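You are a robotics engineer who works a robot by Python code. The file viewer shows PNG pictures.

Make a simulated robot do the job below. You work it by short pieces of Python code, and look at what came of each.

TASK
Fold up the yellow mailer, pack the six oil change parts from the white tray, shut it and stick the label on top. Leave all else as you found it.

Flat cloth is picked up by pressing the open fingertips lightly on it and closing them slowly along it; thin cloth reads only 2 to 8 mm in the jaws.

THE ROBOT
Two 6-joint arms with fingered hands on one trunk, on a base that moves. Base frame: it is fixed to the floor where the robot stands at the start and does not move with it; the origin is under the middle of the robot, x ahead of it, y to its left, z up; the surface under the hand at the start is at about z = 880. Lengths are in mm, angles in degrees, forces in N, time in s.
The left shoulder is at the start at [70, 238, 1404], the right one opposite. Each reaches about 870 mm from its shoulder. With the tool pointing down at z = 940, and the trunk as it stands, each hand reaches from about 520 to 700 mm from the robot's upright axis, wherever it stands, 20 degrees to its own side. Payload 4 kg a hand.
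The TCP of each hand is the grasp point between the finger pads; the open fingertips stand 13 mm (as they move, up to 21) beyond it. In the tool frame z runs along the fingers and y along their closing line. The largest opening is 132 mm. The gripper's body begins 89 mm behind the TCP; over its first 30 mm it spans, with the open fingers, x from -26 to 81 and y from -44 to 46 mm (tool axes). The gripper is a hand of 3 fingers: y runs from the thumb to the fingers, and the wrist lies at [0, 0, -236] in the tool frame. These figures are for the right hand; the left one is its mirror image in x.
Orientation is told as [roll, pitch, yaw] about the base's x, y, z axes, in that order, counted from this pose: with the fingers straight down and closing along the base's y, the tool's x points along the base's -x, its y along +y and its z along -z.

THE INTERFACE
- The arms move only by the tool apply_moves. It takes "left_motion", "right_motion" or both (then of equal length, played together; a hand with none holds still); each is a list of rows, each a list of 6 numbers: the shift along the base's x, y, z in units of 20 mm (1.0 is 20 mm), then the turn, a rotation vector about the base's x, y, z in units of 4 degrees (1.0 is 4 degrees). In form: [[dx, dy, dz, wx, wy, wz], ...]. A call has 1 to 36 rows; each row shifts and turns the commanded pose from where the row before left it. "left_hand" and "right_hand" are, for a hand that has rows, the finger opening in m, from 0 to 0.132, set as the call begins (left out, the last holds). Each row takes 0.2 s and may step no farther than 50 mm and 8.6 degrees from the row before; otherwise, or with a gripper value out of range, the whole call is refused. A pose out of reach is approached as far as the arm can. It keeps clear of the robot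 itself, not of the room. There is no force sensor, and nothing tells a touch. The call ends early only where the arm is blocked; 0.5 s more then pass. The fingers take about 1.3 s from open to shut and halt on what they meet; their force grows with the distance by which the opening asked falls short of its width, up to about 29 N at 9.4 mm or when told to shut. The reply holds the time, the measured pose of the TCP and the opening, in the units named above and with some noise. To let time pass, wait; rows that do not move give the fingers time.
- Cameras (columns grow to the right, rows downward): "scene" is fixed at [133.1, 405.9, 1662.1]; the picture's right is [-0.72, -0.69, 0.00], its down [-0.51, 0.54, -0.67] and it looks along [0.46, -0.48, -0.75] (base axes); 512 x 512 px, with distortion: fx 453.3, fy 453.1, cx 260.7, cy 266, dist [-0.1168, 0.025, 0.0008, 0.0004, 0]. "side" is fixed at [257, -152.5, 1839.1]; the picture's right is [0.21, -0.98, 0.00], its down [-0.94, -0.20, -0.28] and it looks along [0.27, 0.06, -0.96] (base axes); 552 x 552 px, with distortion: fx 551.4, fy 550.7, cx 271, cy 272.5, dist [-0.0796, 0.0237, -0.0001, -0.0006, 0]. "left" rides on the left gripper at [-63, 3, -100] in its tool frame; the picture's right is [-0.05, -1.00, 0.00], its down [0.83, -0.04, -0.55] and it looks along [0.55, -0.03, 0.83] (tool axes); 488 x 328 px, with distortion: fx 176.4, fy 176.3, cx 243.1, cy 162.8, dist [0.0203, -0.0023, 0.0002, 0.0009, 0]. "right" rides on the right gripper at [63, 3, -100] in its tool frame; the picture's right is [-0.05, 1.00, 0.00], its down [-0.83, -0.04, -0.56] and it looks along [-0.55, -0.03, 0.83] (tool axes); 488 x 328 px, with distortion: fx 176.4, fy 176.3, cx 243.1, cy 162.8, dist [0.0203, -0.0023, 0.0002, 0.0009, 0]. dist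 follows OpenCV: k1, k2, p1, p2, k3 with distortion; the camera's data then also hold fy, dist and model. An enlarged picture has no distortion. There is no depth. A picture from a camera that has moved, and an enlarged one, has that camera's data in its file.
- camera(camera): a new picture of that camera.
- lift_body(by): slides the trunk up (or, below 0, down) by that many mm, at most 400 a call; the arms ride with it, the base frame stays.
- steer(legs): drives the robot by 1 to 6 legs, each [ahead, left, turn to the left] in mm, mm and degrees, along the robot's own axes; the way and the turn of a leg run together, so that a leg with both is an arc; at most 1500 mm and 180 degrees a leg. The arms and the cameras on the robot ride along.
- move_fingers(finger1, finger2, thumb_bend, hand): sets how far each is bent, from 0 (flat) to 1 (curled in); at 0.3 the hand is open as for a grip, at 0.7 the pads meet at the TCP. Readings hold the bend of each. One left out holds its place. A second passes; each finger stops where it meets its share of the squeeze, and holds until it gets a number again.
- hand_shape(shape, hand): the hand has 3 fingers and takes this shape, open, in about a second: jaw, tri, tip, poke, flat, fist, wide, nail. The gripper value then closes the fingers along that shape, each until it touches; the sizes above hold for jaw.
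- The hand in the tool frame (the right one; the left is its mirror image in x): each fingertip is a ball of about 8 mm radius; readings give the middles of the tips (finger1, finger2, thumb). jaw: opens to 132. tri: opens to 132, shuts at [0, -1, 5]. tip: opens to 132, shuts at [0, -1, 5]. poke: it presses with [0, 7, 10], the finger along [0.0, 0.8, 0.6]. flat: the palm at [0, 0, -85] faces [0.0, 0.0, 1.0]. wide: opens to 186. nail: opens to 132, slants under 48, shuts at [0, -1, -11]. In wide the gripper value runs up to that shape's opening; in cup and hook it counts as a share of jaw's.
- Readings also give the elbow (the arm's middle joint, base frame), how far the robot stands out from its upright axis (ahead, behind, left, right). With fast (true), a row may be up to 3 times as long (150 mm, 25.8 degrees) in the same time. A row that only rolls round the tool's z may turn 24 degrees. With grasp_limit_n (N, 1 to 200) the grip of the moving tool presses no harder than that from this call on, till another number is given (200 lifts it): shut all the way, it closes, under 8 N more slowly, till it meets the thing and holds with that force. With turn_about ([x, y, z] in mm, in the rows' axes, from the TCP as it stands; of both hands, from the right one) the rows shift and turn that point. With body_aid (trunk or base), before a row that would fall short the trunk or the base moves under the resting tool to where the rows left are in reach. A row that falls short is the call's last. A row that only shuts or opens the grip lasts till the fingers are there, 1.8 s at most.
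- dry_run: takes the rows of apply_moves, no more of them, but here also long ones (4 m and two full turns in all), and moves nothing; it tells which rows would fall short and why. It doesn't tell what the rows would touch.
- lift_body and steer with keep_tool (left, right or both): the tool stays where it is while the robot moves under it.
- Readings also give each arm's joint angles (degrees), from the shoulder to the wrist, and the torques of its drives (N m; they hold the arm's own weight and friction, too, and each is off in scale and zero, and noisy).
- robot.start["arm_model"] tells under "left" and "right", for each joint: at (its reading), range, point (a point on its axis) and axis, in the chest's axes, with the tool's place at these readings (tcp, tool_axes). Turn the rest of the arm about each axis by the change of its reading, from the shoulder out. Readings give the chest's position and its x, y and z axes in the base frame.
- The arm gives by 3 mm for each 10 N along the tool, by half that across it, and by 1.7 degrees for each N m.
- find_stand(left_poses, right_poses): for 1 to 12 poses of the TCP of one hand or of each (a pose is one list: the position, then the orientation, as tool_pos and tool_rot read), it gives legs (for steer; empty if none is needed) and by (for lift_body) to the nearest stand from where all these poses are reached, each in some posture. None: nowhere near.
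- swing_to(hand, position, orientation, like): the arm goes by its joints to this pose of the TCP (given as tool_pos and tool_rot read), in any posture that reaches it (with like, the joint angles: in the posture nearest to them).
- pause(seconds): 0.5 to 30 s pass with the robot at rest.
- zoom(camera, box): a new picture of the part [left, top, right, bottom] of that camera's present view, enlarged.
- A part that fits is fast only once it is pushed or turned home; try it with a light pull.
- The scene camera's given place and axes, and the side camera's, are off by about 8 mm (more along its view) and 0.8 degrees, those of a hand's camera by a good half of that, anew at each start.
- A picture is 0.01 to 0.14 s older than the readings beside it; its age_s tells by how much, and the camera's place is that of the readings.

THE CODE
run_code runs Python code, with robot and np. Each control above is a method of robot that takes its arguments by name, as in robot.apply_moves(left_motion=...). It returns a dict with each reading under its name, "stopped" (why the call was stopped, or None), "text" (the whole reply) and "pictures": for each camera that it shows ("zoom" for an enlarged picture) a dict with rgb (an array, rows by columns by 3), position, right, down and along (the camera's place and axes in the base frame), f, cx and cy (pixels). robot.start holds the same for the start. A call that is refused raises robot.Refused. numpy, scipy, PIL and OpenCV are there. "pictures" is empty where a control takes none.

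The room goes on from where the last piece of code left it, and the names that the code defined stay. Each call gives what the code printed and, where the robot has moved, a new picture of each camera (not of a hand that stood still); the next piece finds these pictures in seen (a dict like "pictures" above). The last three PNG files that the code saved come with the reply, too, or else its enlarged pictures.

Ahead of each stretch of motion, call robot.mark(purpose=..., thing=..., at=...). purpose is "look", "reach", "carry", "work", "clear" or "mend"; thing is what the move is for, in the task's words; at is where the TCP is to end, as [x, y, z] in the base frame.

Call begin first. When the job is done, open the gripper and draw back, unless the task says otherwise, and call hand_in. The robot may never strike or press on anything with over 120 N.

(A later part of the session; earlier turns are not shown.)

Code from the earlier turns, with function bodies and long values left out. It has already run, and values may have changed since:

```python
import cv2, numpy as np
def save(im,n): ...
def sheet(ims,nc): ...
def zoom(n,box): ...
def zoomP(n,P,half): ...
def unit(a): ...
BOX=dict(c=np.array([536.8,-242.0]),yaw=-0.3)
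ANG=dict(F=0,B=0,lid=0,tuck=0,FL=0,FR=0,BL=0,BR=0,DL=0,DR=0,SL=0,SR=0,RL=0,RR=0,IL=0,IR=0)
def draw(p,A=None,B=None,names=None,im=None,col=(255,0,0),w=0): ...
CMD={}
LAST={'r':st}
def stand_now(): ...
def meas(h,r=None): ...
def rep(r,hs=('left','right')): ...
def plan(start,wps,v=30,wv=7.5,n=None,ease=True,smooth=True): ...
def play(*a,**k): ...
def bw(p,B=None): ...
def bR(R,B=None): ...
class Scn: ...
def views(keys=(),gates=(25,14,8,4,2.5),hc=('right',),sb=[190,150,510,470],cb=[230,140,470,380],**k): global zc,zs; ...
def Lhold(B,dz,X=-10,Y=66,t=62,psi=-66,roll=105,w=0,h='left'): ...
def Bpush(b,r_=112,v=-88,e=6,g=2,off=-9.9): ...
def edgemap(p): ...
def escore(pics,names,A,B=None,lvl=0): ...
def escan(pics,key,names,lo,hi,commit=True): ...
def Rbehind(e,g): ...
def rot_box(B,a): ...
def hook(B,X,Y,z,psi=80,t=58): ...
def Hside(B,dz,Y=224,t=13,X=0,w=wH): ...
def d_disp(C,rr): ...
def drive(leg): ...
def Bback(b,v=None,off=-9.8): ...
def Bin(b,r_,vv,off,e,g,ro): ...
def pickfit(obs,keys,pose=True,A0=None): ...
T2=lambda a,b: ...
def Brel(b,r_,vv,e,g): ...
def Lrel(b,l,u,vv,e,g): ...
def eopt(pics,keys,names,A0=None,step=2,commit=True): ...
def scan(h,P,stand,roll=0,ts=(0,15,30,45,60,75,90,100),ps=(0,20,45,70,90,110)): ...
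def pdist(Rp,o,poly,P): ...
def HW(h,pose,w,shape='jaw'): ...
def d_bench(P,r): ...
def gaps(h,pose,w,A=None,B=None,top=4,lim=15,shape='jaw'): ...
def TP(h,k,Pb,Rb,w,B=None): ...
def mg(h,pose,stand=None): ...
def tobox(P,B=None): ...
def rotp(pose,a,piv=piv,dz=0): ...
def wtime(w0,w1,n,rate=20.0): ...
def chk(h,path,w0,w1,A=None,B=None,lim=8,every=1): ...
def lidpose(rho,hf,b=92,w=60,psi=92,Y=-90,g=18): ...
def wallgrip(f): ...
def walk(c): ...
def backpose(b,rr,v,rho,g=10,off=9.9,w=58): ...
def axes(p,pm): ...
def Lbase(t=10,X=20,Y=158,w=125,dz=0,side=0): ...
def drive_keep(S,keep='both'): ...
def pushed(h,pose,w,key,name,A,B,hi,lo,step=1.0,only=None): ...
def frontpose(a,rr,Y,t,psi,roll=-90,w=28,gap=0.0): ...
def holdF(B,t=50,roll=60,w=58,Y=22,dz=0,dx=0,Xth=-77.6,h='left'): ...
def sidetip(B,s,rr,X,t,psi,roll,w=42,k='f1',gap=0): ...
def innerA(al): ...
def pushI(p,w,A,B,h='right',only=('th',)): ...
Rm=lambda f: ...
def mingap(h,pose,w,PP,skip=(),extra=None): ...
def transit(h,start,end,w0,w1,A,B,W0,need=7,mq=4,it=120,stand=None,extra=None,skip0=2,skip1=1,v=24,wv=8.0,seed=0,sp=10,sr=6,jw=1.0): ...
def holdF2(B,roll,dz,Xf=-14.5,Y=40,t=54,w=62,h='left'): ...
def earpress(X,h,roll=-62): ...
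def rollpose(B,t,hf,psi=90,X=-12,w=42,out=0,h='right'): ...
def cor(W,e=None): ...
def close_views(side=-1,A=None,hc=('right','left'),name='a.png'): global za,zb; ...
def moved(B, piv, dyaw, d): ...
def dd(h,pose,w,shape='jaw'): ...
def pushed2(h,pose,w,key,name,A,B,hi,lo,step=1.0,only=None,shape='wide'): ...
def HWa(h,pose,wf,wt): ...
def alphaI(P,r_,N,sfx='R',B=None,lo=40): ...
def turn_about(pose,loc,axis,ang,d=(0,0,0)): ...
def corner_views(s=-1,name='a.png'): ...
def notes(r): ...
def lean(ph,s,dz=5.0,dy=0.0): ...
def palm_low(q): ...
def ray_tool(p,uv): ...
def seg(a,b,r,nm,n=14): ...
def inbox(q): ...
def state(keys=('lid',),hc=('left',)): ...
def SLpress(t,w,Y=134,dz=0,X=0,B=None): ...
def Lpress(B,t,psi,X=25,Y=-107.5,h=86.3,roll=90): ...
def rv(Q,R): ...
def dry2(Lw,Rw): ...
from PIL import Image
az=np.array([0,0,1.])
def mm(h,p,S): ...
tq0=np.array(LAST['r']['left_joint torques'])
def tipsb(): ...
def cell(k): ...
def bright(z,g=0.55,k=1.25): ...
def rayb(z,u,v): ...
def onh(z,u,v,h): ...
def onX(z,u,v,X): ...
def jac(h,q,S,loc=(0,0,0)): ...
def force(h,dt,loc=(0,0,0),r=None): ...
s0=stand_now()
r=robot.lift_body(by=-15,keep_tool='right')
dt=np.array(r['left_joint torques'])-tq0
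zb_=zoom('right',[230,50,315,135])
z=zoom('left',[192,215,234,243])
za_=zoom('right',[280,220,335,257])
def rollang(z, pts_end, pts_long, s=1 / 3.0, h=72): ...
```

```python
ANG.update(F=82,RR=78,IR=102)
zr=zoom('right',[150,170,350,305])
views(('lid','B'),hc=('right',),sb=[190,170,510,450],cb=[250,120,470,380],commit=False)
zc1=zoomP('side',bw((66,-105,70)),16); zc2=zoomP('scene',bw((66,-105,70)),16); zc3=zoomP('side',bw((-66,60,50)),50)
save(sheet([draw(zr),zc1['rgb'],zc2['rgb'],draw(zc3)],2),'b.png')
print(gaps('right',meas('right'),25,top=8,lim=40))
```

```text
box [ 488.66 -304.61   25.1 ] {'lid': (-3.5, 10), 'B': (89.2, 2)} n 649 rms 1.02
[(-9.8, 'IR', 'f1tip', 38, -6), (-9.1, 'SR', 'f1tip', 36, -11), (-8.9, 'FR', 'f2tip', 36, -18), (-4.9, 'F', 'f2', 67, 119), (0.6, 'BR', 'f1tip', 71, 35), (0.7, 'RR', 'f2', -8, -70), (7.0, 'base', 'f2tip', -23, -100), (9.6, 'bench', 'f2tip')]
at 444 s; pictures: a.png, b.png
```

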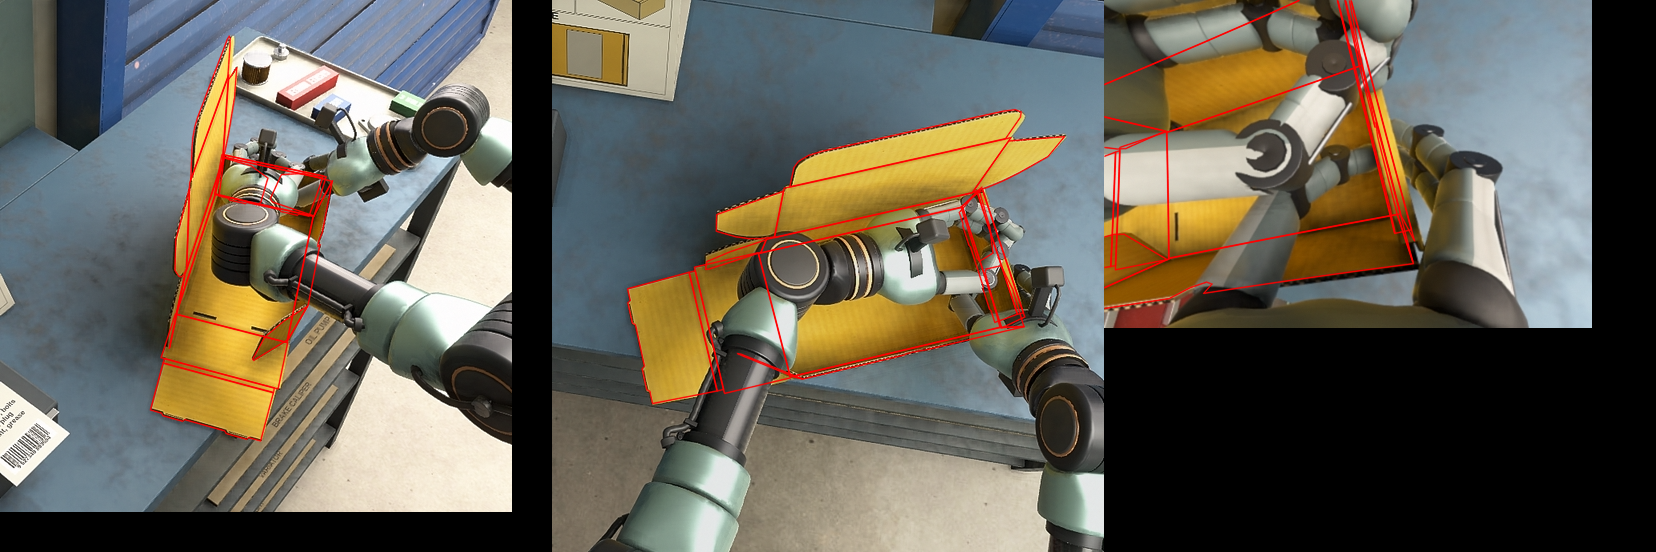

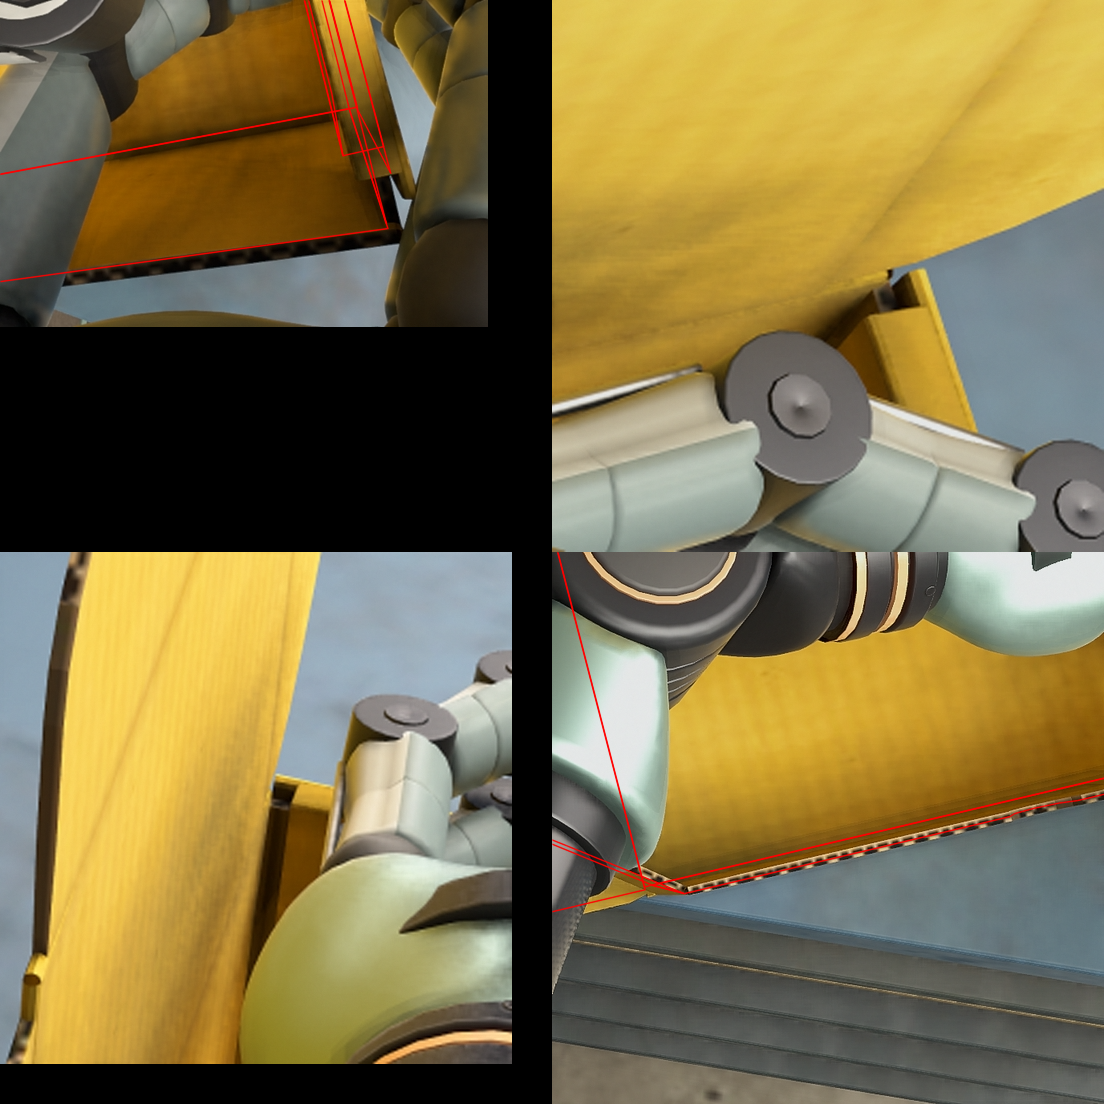

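```python
BOX.update(c=np.array([488.7,-304.6]),yaw=25.1); ANG.update(B=89,lid=-3.5)
ax,ay,az=bR(np.eye(3)).T
L1=(CMD['left'][0]+az*36+3*ay,CMD['left'][1])
robot.mark(purpose='clear',thing='yellow mailer (top of the right side wall)',at=[float(x) for x in L1[0]])
r=play(plan(CMD['left'],[L1],n=5),None); print(notes(r)); tipsb()
za_=zoom('right',[270,205,345,265]); z=zoom('left',[180,200,250,250])
Image.fromarray(bright(z)).resize((976,654),Image.LANCZOS).save('a.png'); Image.fromarray(bright(za_,0.7,1.2)).resize((1464,int(3*za_['rgb'].shape[0])),Image.LANCZOS).save('b.png')
```

```text
t 445.1 stopped None stand [-157.1 -309.1    3.6  -89.8]
left [ 542.2 -394.8  982.5] w 0.1 q [ 42 -16  41  64 -56   4]  err [ 0.56  2.68 -2.13] rot [ 0.11  0.67 -0.18]
right [ 513.8 -387.7  914.4] w 12.0 q [ 19  -8  88   8 -67  82]  err [-0.23  3.45 -0.87] rot [ 0.23 -0.7   0.23]
["left joints allow a turn about the tool's z of: [170.0, -170.0]"]
left [[10.2, -111.7, 112.8], [8.7, -103.3, 90.5], [8.8, -106.2, 102.1]]
right [[-6.3, -125.0, 30.5], [-24.6, -124.2, 13.8], [-21.5, -103.4, 37.6]]
at 446 s; pictures: scene, left, side, a.png, b.png
```

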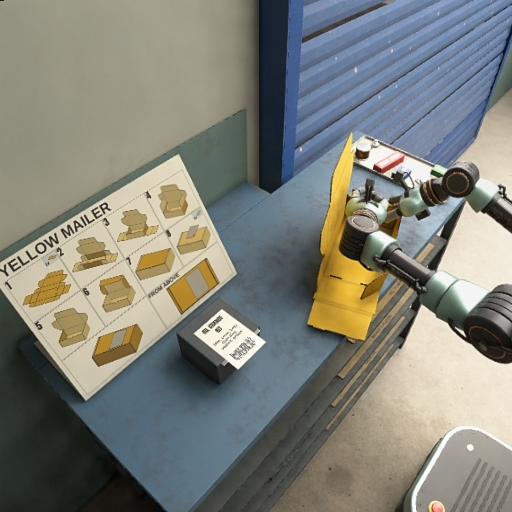

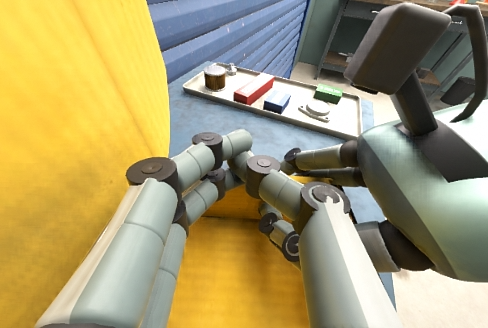

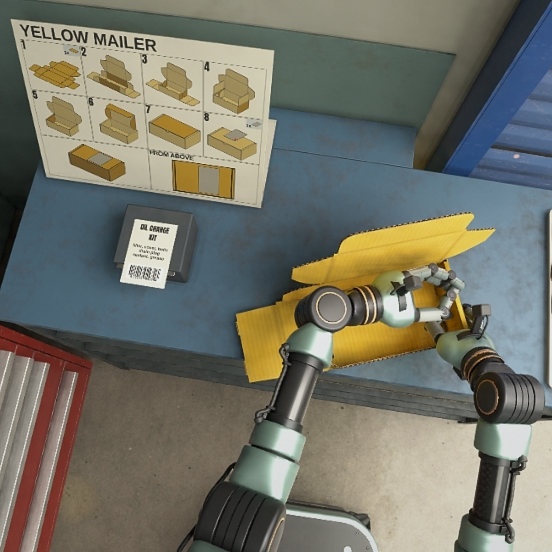

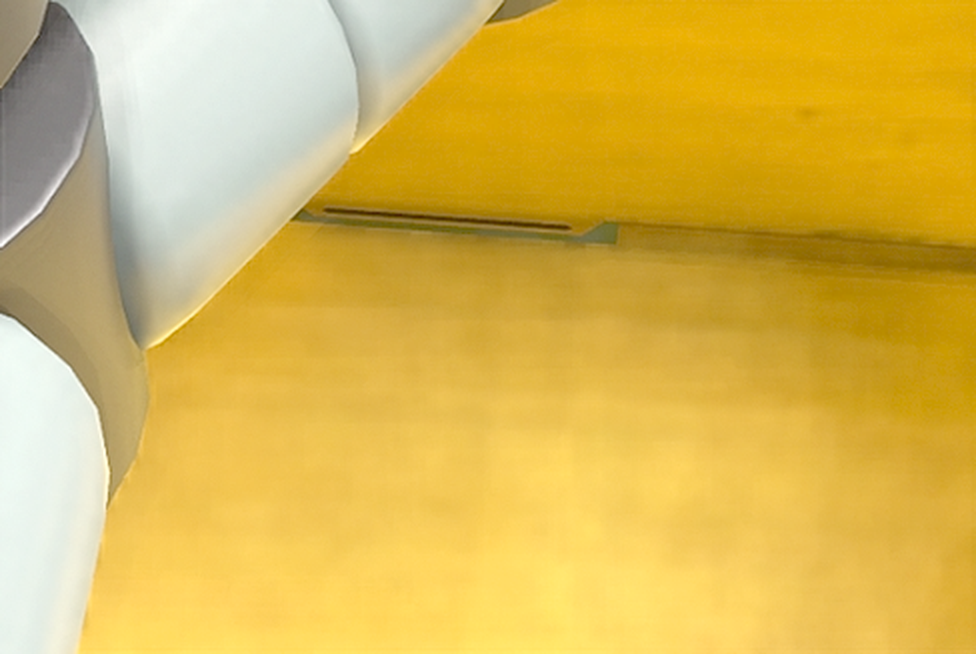

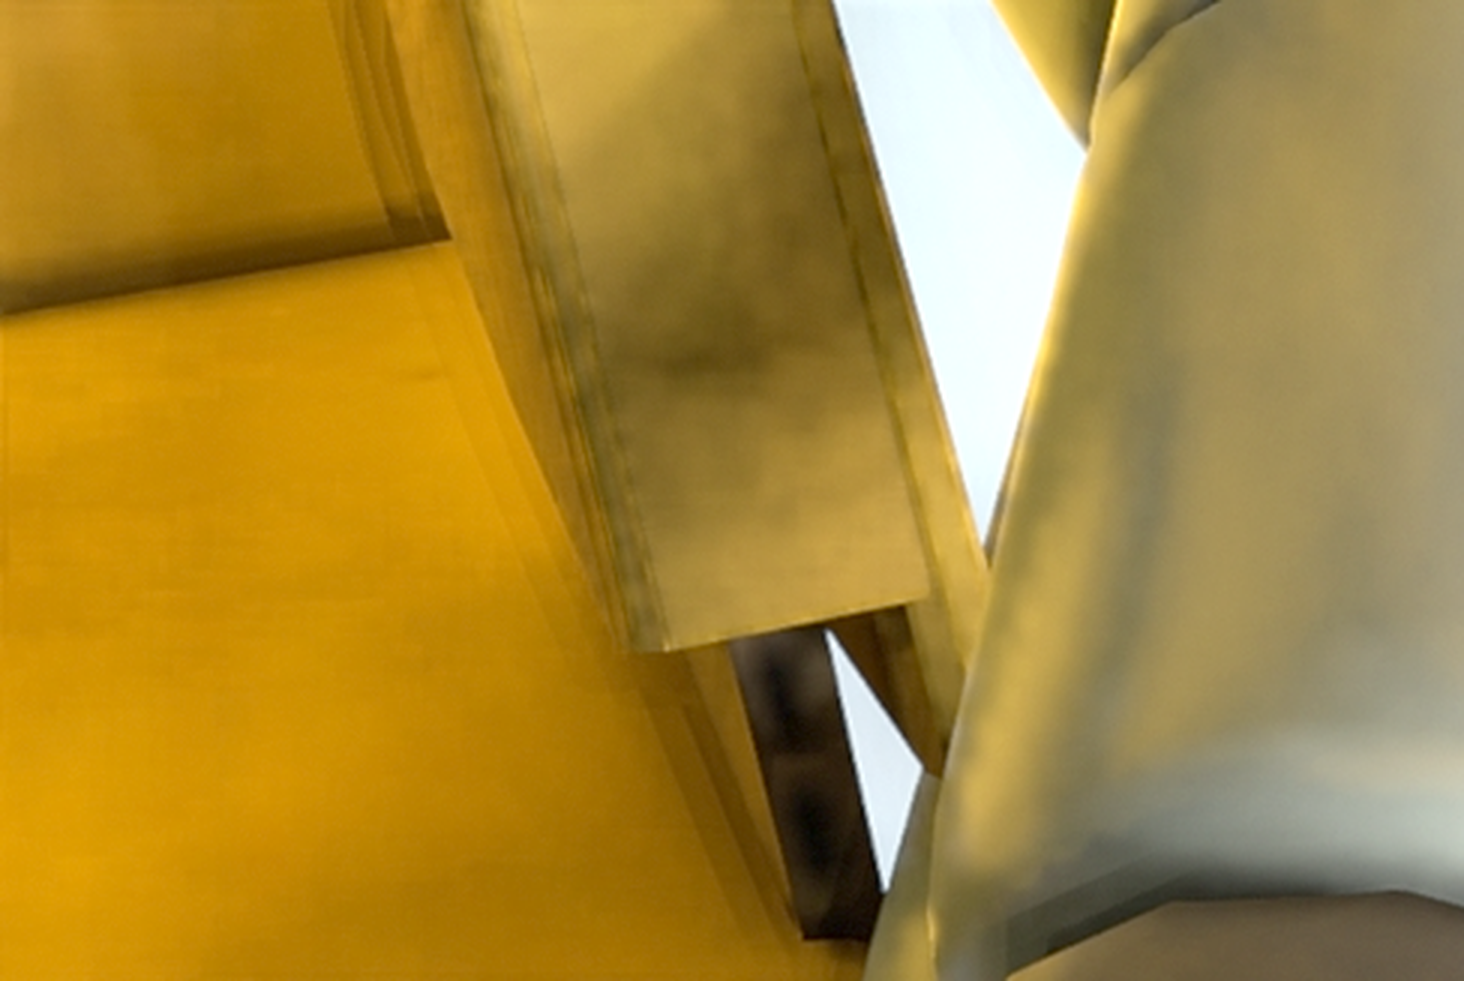

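```python
ANG.update(roll=0,up=0)
views(('lid','roll','up'),hc=('right',),sb=[190,170,510,450],cb=[250,120,470,380])
tipsb()
print(rollang(za_,[(925,598),(667,650)],[(790,0),(930,590)]))
print(rollang(za_,[(925,598),(667,650)],[(515,0),(667,650)]))
for nm,(u,v,h) in dict(Fin=(805,938,69),rollend=(800,622,72.5),ear_in=(730,645,68),ear_out=(828,628,68),floor=(450,240,2.5)).items(): print(nm,np.round(onh(za_,u/3,v/3,h),1))
```

```text
box [ 491.59 -306.67   24.09] {'lid': (-3.5, 12), 'roll': (1.3, 0), 'up': (5.8, 0)} n 640 rms 1.02
left [[10.4, -108.5, 112.8], [8.7, -100.1, 90.5], [8.9, -103.0, 102.1]]
right [[-5.9, -122.0, 30.5], [-24.2, -121.5, 13.8], [-21.4, -100.6, 37.6]]
(array([ 1.  , -0.02,  0.  ]), array([ -65.1, -116.7,   72. ]), array([ -64.9, -110.7,   73.6]), 14.8)
(array([ 1.  , -0.01,  0.  ]), array([ -65.1, -116.7,   72. ]), array([ -65. , -110.8,   73.3]), 12.5)
Fin [ -73.  -112.5   69. ]
rollend [ -65.1 -113.8   72.5]
ear_in [ -66.7 -112.5   68. ]
ear_out [ -66.6 -114.8   68. ]
floor [ -67.2 -108.2    2.5]
at 451 s; pictures: a.png
```

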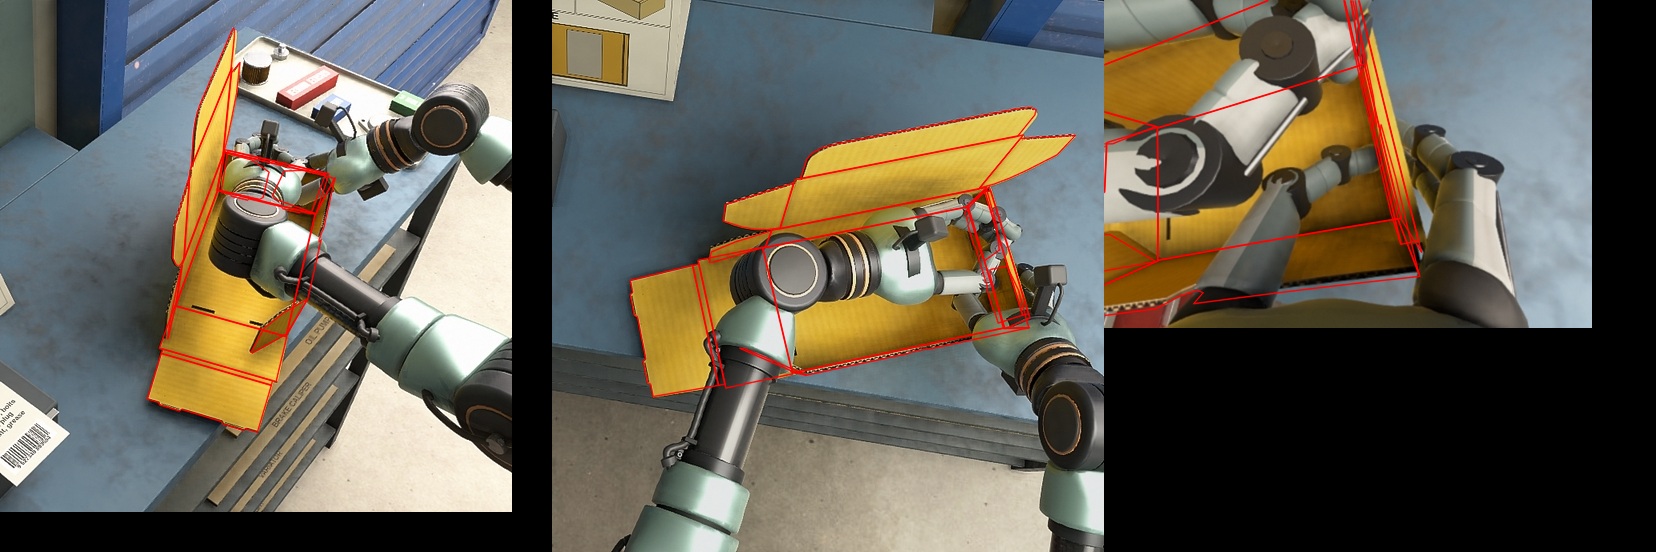

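```python
ax,ay,az=bR(np.eye(3)).T
L2=(CMD['left'][0]-7*ay-az*2+2*ax,CMD['left'][1]); L3=(L2[0]-az*7,L2[1])
robot.mark(purpose='work',thing='yellow mailer (press the right inner wall down into its slots)',at=[float(x) for x in L3[0]])
r=play([L2]+plan(L2,[L3],n=2),None); tipsb()
zb_=zoom('right',[230,35,330,135]); 
Image.fromarray(bright(zb_,0.8,1.1)).resize((1464,int(3*zb_['rgb'].shape[0])),Image.LANCZOS).save('b.png')
```

```text
t 453.4 stopped None stand [-157.1 -309.1    3.6  -89.7]
left [ 545.7 -402.2  972.2] w 0.1 q [ 45 -16  34  66 -54   0]  err [-0.62  0.85 -3.43] rot [ 0.11  0.67 -0.18]
right [ 513.8 -387.7  914.2] w 12.3 q [ 19  -8  88   8 -66  82]  err [-0.23  3.45 -1.07] rot [ 0.23 -0.7   0.23]
left [[10.5, -116.7, 102.5], [8.8, -108.3, 80.2], [10.6, -110.0, 92.1]]
right [[-5.9, -122.0, 30.3], [-24.2, -121.5, 13.6], [-21.4, -100.6, 37.4]]
at 454 s; pictures: scene, left, side, b.png
```

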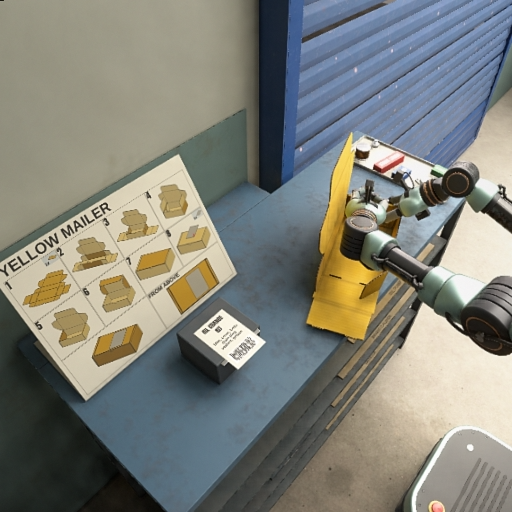

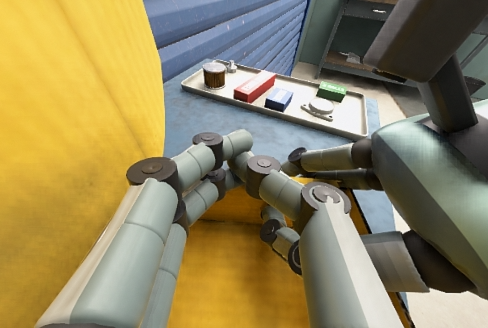

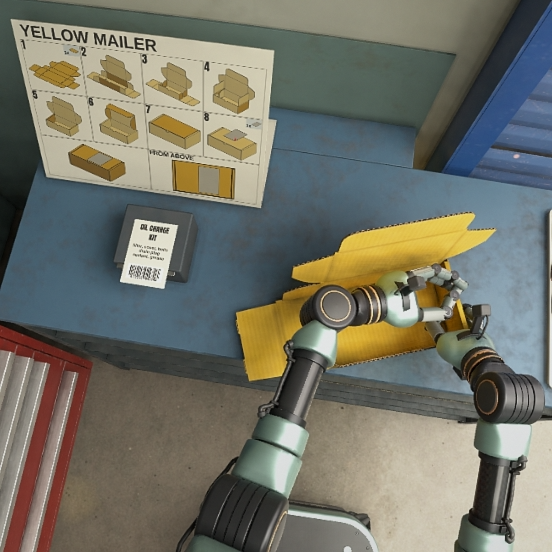

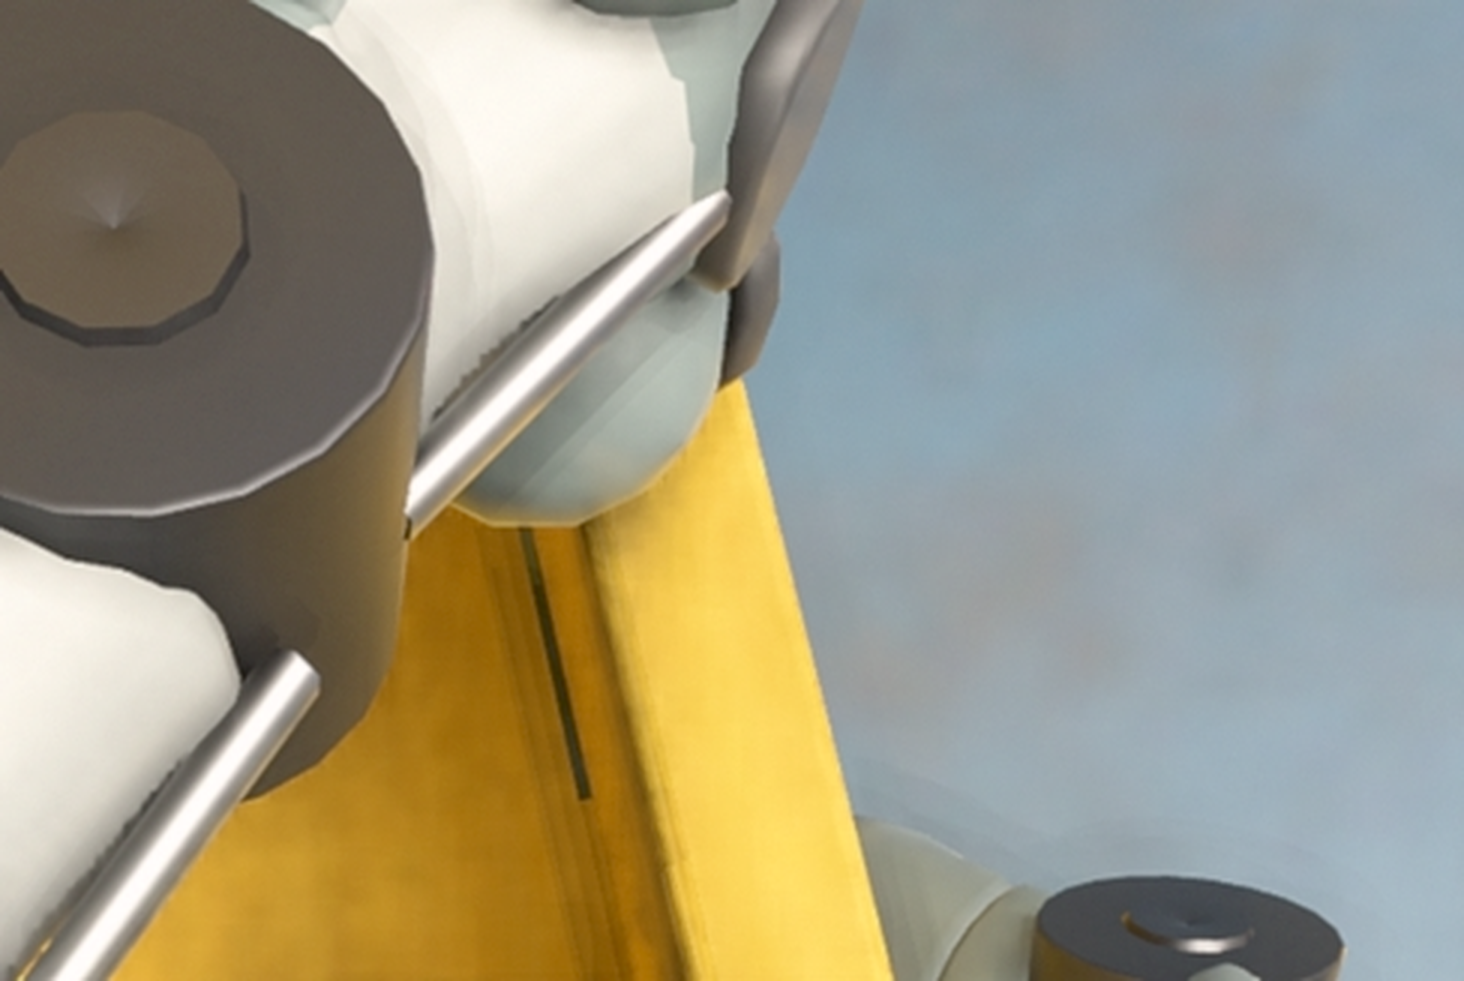

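```python
L4=(L3[0]-az*31-2.5*ay,L3[1])
r=play(plan(L3,[L4],n=6),None); tipsb(); print(notes(r))
dt=np.array(r['left_joint torques'])-tq0; print(force('left',dt,(12,0,4)))
za_=zoom('right',[270,205,345,265]); z=zoom('left',[188,210,243,247]); zb_=zoom('right',[230,35,330,135])
save(sheet([bright(z),bright(zb_,0.8,1.1)],2),'a.png'); Image.fromarray(bright(za_,0.7,1.2)).resize((1464,int(3*za_['rgb'].shape[0])),Image.LANCZOS).save('b.png')
```

```text
t 458.2 stopped None stand [-157.1 -309.1    3.6  -91.5]
left [ 550.2 -403.5  969. ] w 0.1 q [ 56 -15  11  81 -50 -16]  err [ 2.86  1.84 24.37] rot [-1.13 -0.42 -0.14]
right [ 512.8 -388.   914.6] w 12.3 q [ 19  -8  87   9 -66  82]  err [-1.23  3.15 -0.67] rot [ 0.24 -0.8   0.43]
NOTE ['left hand out of reach, approached as far as the arm can: row 6 (row 6: the arm is stretched; short by 4.0 mm and 0.0 degrees)']
left [[13.2, -118.5, 100.1], [7.6, -109.6, 76.7], [14.2, -113.1, 88.9]]
right [[-7.2, -123.5, 30.9], [-25.0, -121.4, 14.0], [-22.4, -100.5, 37.8]]
['left hand out of reach, approached as far as the arm can: row 6 (row 6: the arm is stretched; short by 4.0 mm and 0.0 degrees)', "left joints allow a turn about the tool's z of: [160.0, -190.0]"]
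(array([  3.3,   3.4, -29.8]), array([-17.6,   9.7,   0. , -11.3,  -4.9,   3. ,  -0.1]))
at 460 s; pictures: scene, left, side, a.png, b.png
```

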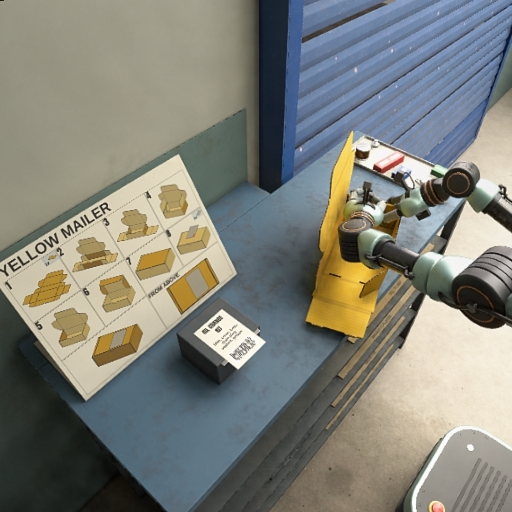

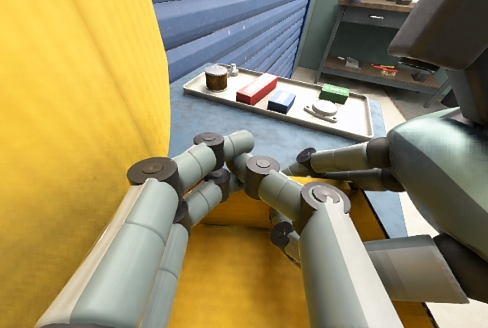

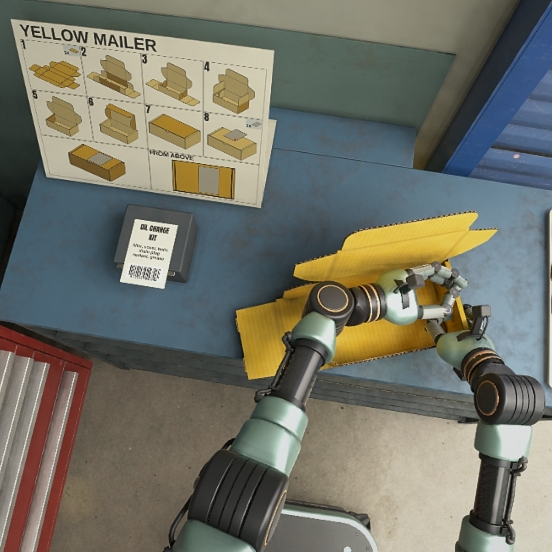

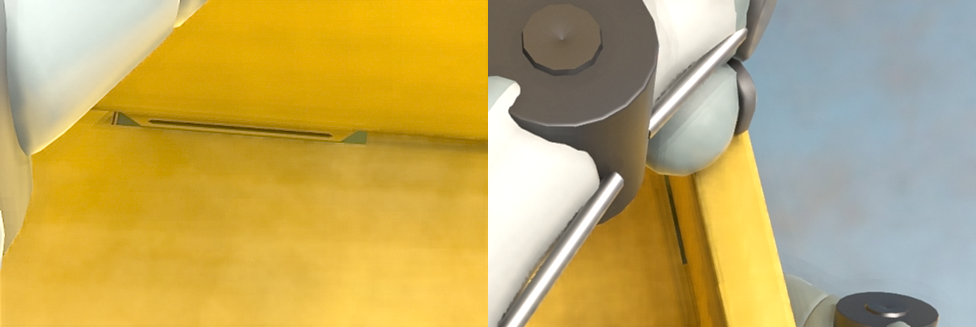

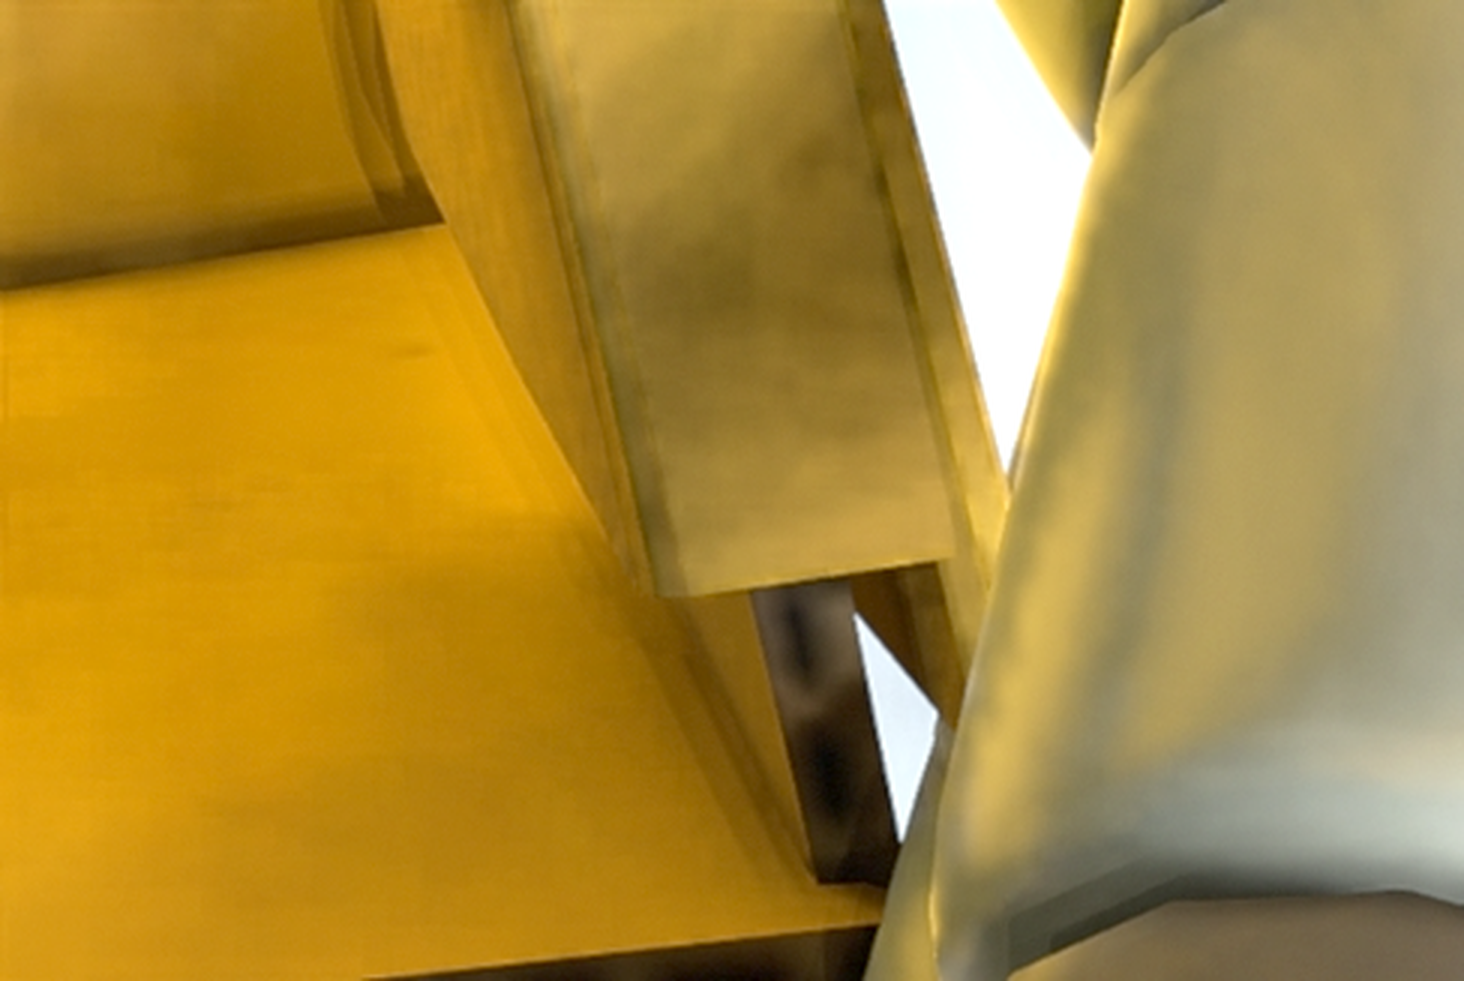

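```python
print(rollang(za_,[(950,556),(688,596)],[(835,0),(955,550)]))
print(rollang(za_,[(950,556),(688,596)],[(560,0),(688,596)]))
robot.mark(purpose='clear',thing='yellow mailer (right inner wall)',at=[float(x) for x in CMD['right'][0]])
r=robot.move_fingers(thumb_bend=0.68,hand='right'); LAST['r']=r; print(notes(r),r['right_bend']); tipsb()
z=zoom('left',[188,210,243,247]); z2=zoom('left',[180,160,320,255]);  za_=zoom('right',[240,185,345,275])
save(sheet([bright(z),bright(z2,0.7,1.1),bright(za_,0.7,1.2)],3),'a.png')
```

```text
(array([ 1.  , -0.03,  0.  ]), array([ -67. , -117.2,   72. ]), array([ -66.8, -111.2,   73.1]), 10.4)
(array([ 1.  , -0.02,  0.  ]), array([ -67. , -117.2,   72. ]), array([ -66.9, -111.2,   72.8]), 7.9)
[] [0.5, 0.47, 0.68]
left [[14.4, -117.5, 100.3], [8.8, -108.6, 76.8], [15.9, -112.9, 89.6]]
right [[-7.4, -124.2, 31.2], [-25.2, -122.5, 15.6], [-3.1, -58.7, 32.8]]
at 464 s; pictures: scene, right, side, a.png
```

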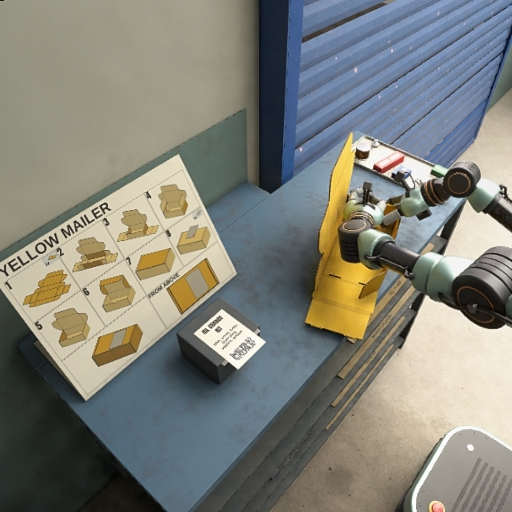

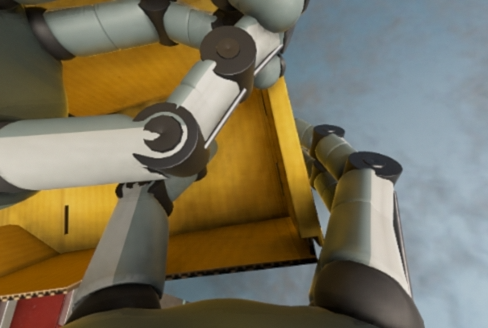

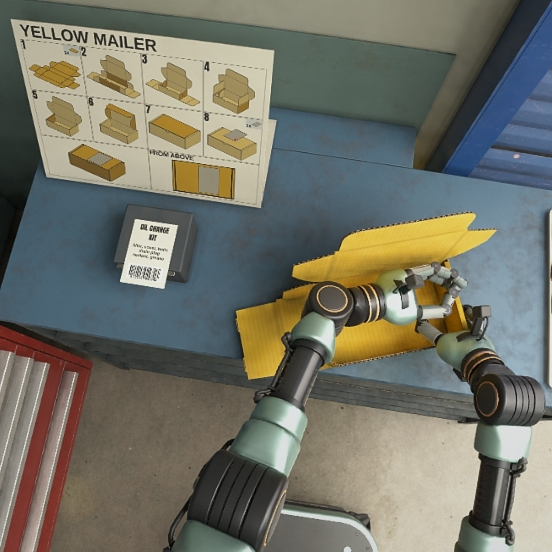

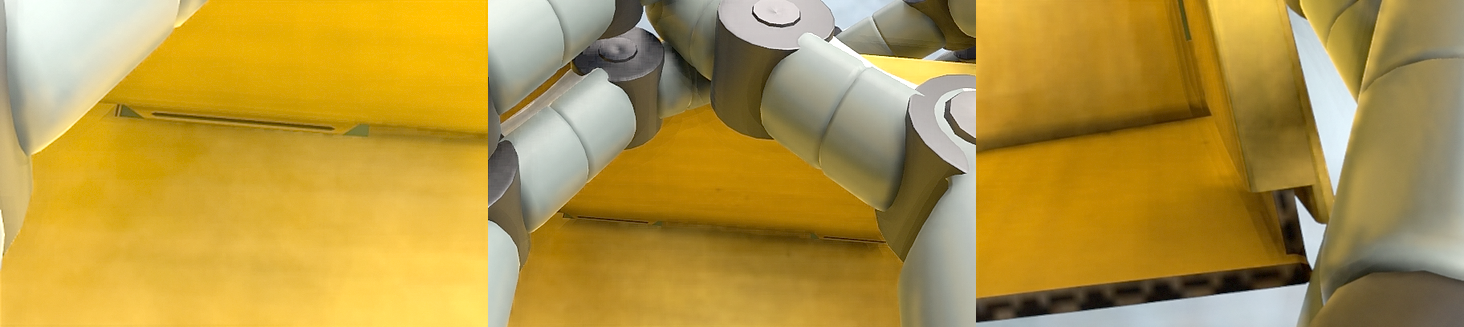

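```python
L5=(L4[0]+az*40+4*ay,L4[1]); L6=Lpress(BOX,74,-87,X=8,Y=-50,h=110)
robot.mark(purpose='clear',thing='yellow mailer (top of the right side wall)',at=[float(x) for x in L6[0]])
pl=plan(L4,[L5],n=4,ease=False)+plan(L5,[L6],n=4)
try:
    r=play(pl,None)
except Exception as e: print(e)
ANG.update(roll=0,up=0,F=85,RR=85,IR=95)
views(('lid',),hc=('right',),sb=[190,170,510,450],cb=[250,120,470,380]); tipsb()
z=zoom('left',[170,130,330,240]); za_=zoom('right',[220,60,350,290]); zz=zoomP('side',bw((0,-100,40)),45)
save(sheet([bright(z,0.7,1.1),bright(za_,0.7,1.2),zz['rgb']],3),'b.png')
```

```text
left hand would fall short: row 6, 7, 8 (row 6: the arm would meet the robot's body; short by 8.0 mm and 0.0 degrees; the last pose is in reach with the trunk moved by 50.0 mm; with body_aid the robot looks for a place from which the rows are in reach)
left fingertips at the last pose, as now bent (base frame): [[511.0, -356.0, 1015.0], [502.0, -349.0, 993.0], [510.0, -350.0, 1004.0]]
box [ 494.85 -314.18   23.22] {'lid': (-3.9, 9)} n 600 rms 1.1
left [[16.2, -109.1, 100.3], [10.4, -100.3, 76.8], [17.6, -104.5, 89.6]]
right [[-5.6, -116.1, 31.2], [-23.3, -114.7, 15.6], [-2.3, -50.5, 32.8]]
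at 471 s; pictures: scene, side, a.png, b.png
```

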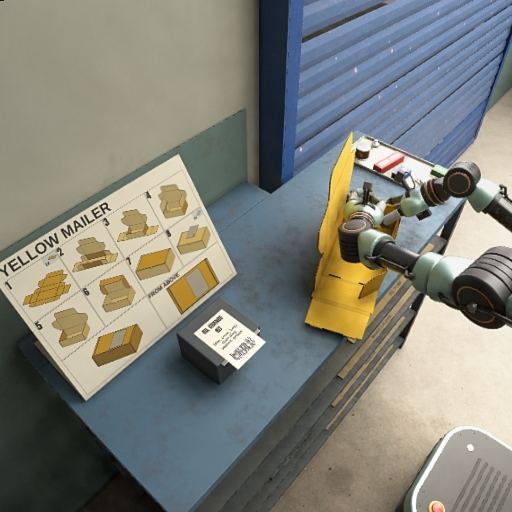

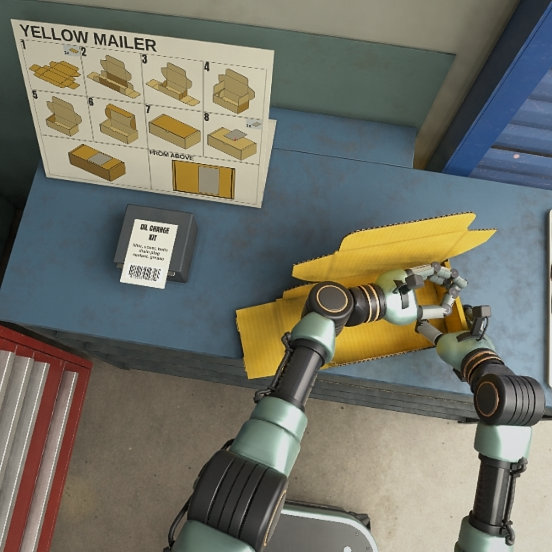

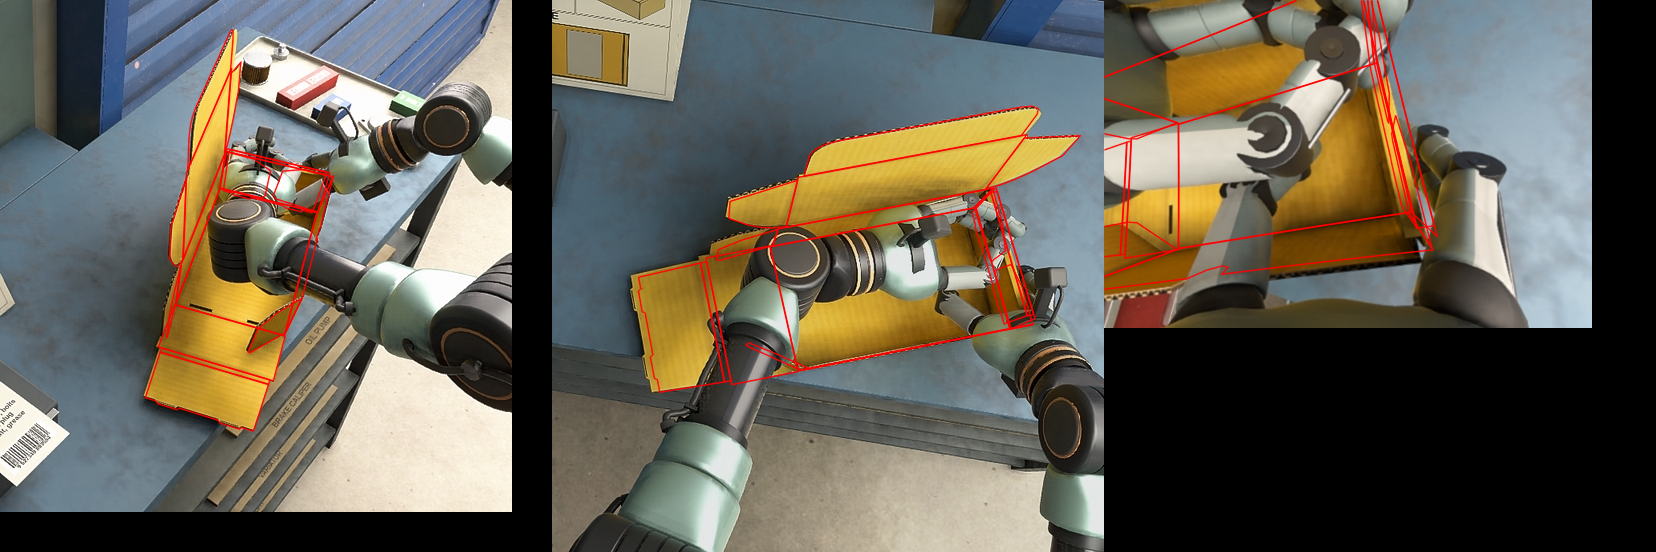

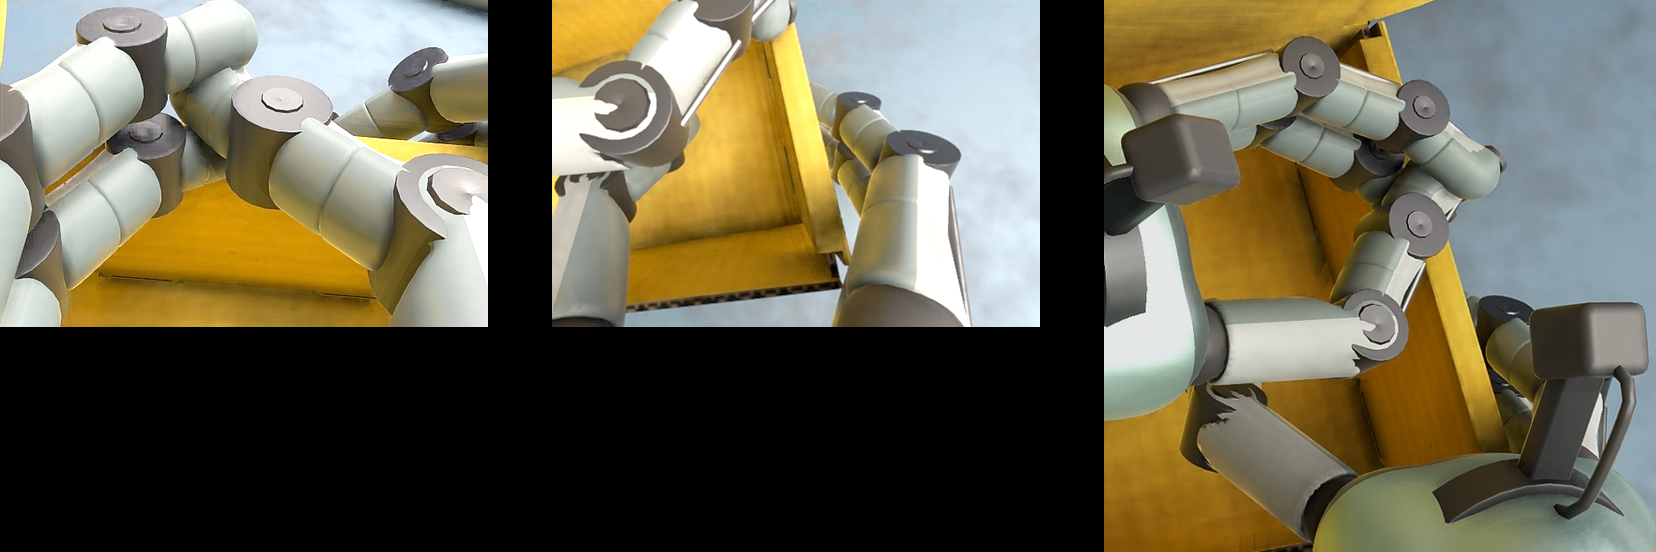

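```python
BOX.update(c=np.array([491.6,-306.7]),yaw=24.0)
L5=(L4[0]+az*42+5*ay,L4[1])
robot.mark(purpose='clear',thing='yellow mailer (top of the right side wall)',at=[float(x) for x in L5[0]])
r=play(plan(L4,[L5],n=5),None)
views(('lid',),hc=('right',),sb=[190,170,510,450],cb=[250,120,470,380]); tipsb()
z=zoom('left',[170,170,330,270]); za_=zoom('right',[220,60,350,290]); zz=zoomP('side',bw((0,-100,40)),45)
save(sheet([bright(z,0.7,1.1),bright(za_,0.7,1.2),zz['rgb']],3),'b.png')
```

```text
t 473.8 stopped None stand [-157.1 -309.1    3.6  -91.3]
left [ 542.9 -396.8  988.1] w 0.1 q [ 42 -16  42  63 -56   5]  err [-2.4   3.97  1.47] rot [0.02 0.63 0.02]
right [ 514.7 -388.1  914.8] w 49.0 q [ 19  -8  88   8 -67  83]  err [ 0.67  3.05 -0.47] rot [ 0.3  -0.6   0.19]
box [ 491.06 -306.02   22.74] {'lid': (-3.6, 10)} n 672 rms 0.87
left [[13.2, -110.6, 118.1], [9.4, -103.1, 95.9], [12.1, -104.2, 107.3]]
right [[-3.5, -125.3, 30.7], [-20.5, -123.5, 14.8], [0.4, -61.6, 31.6]]
at 479 s; pictures: scene, left, side, a.png, b.png
```

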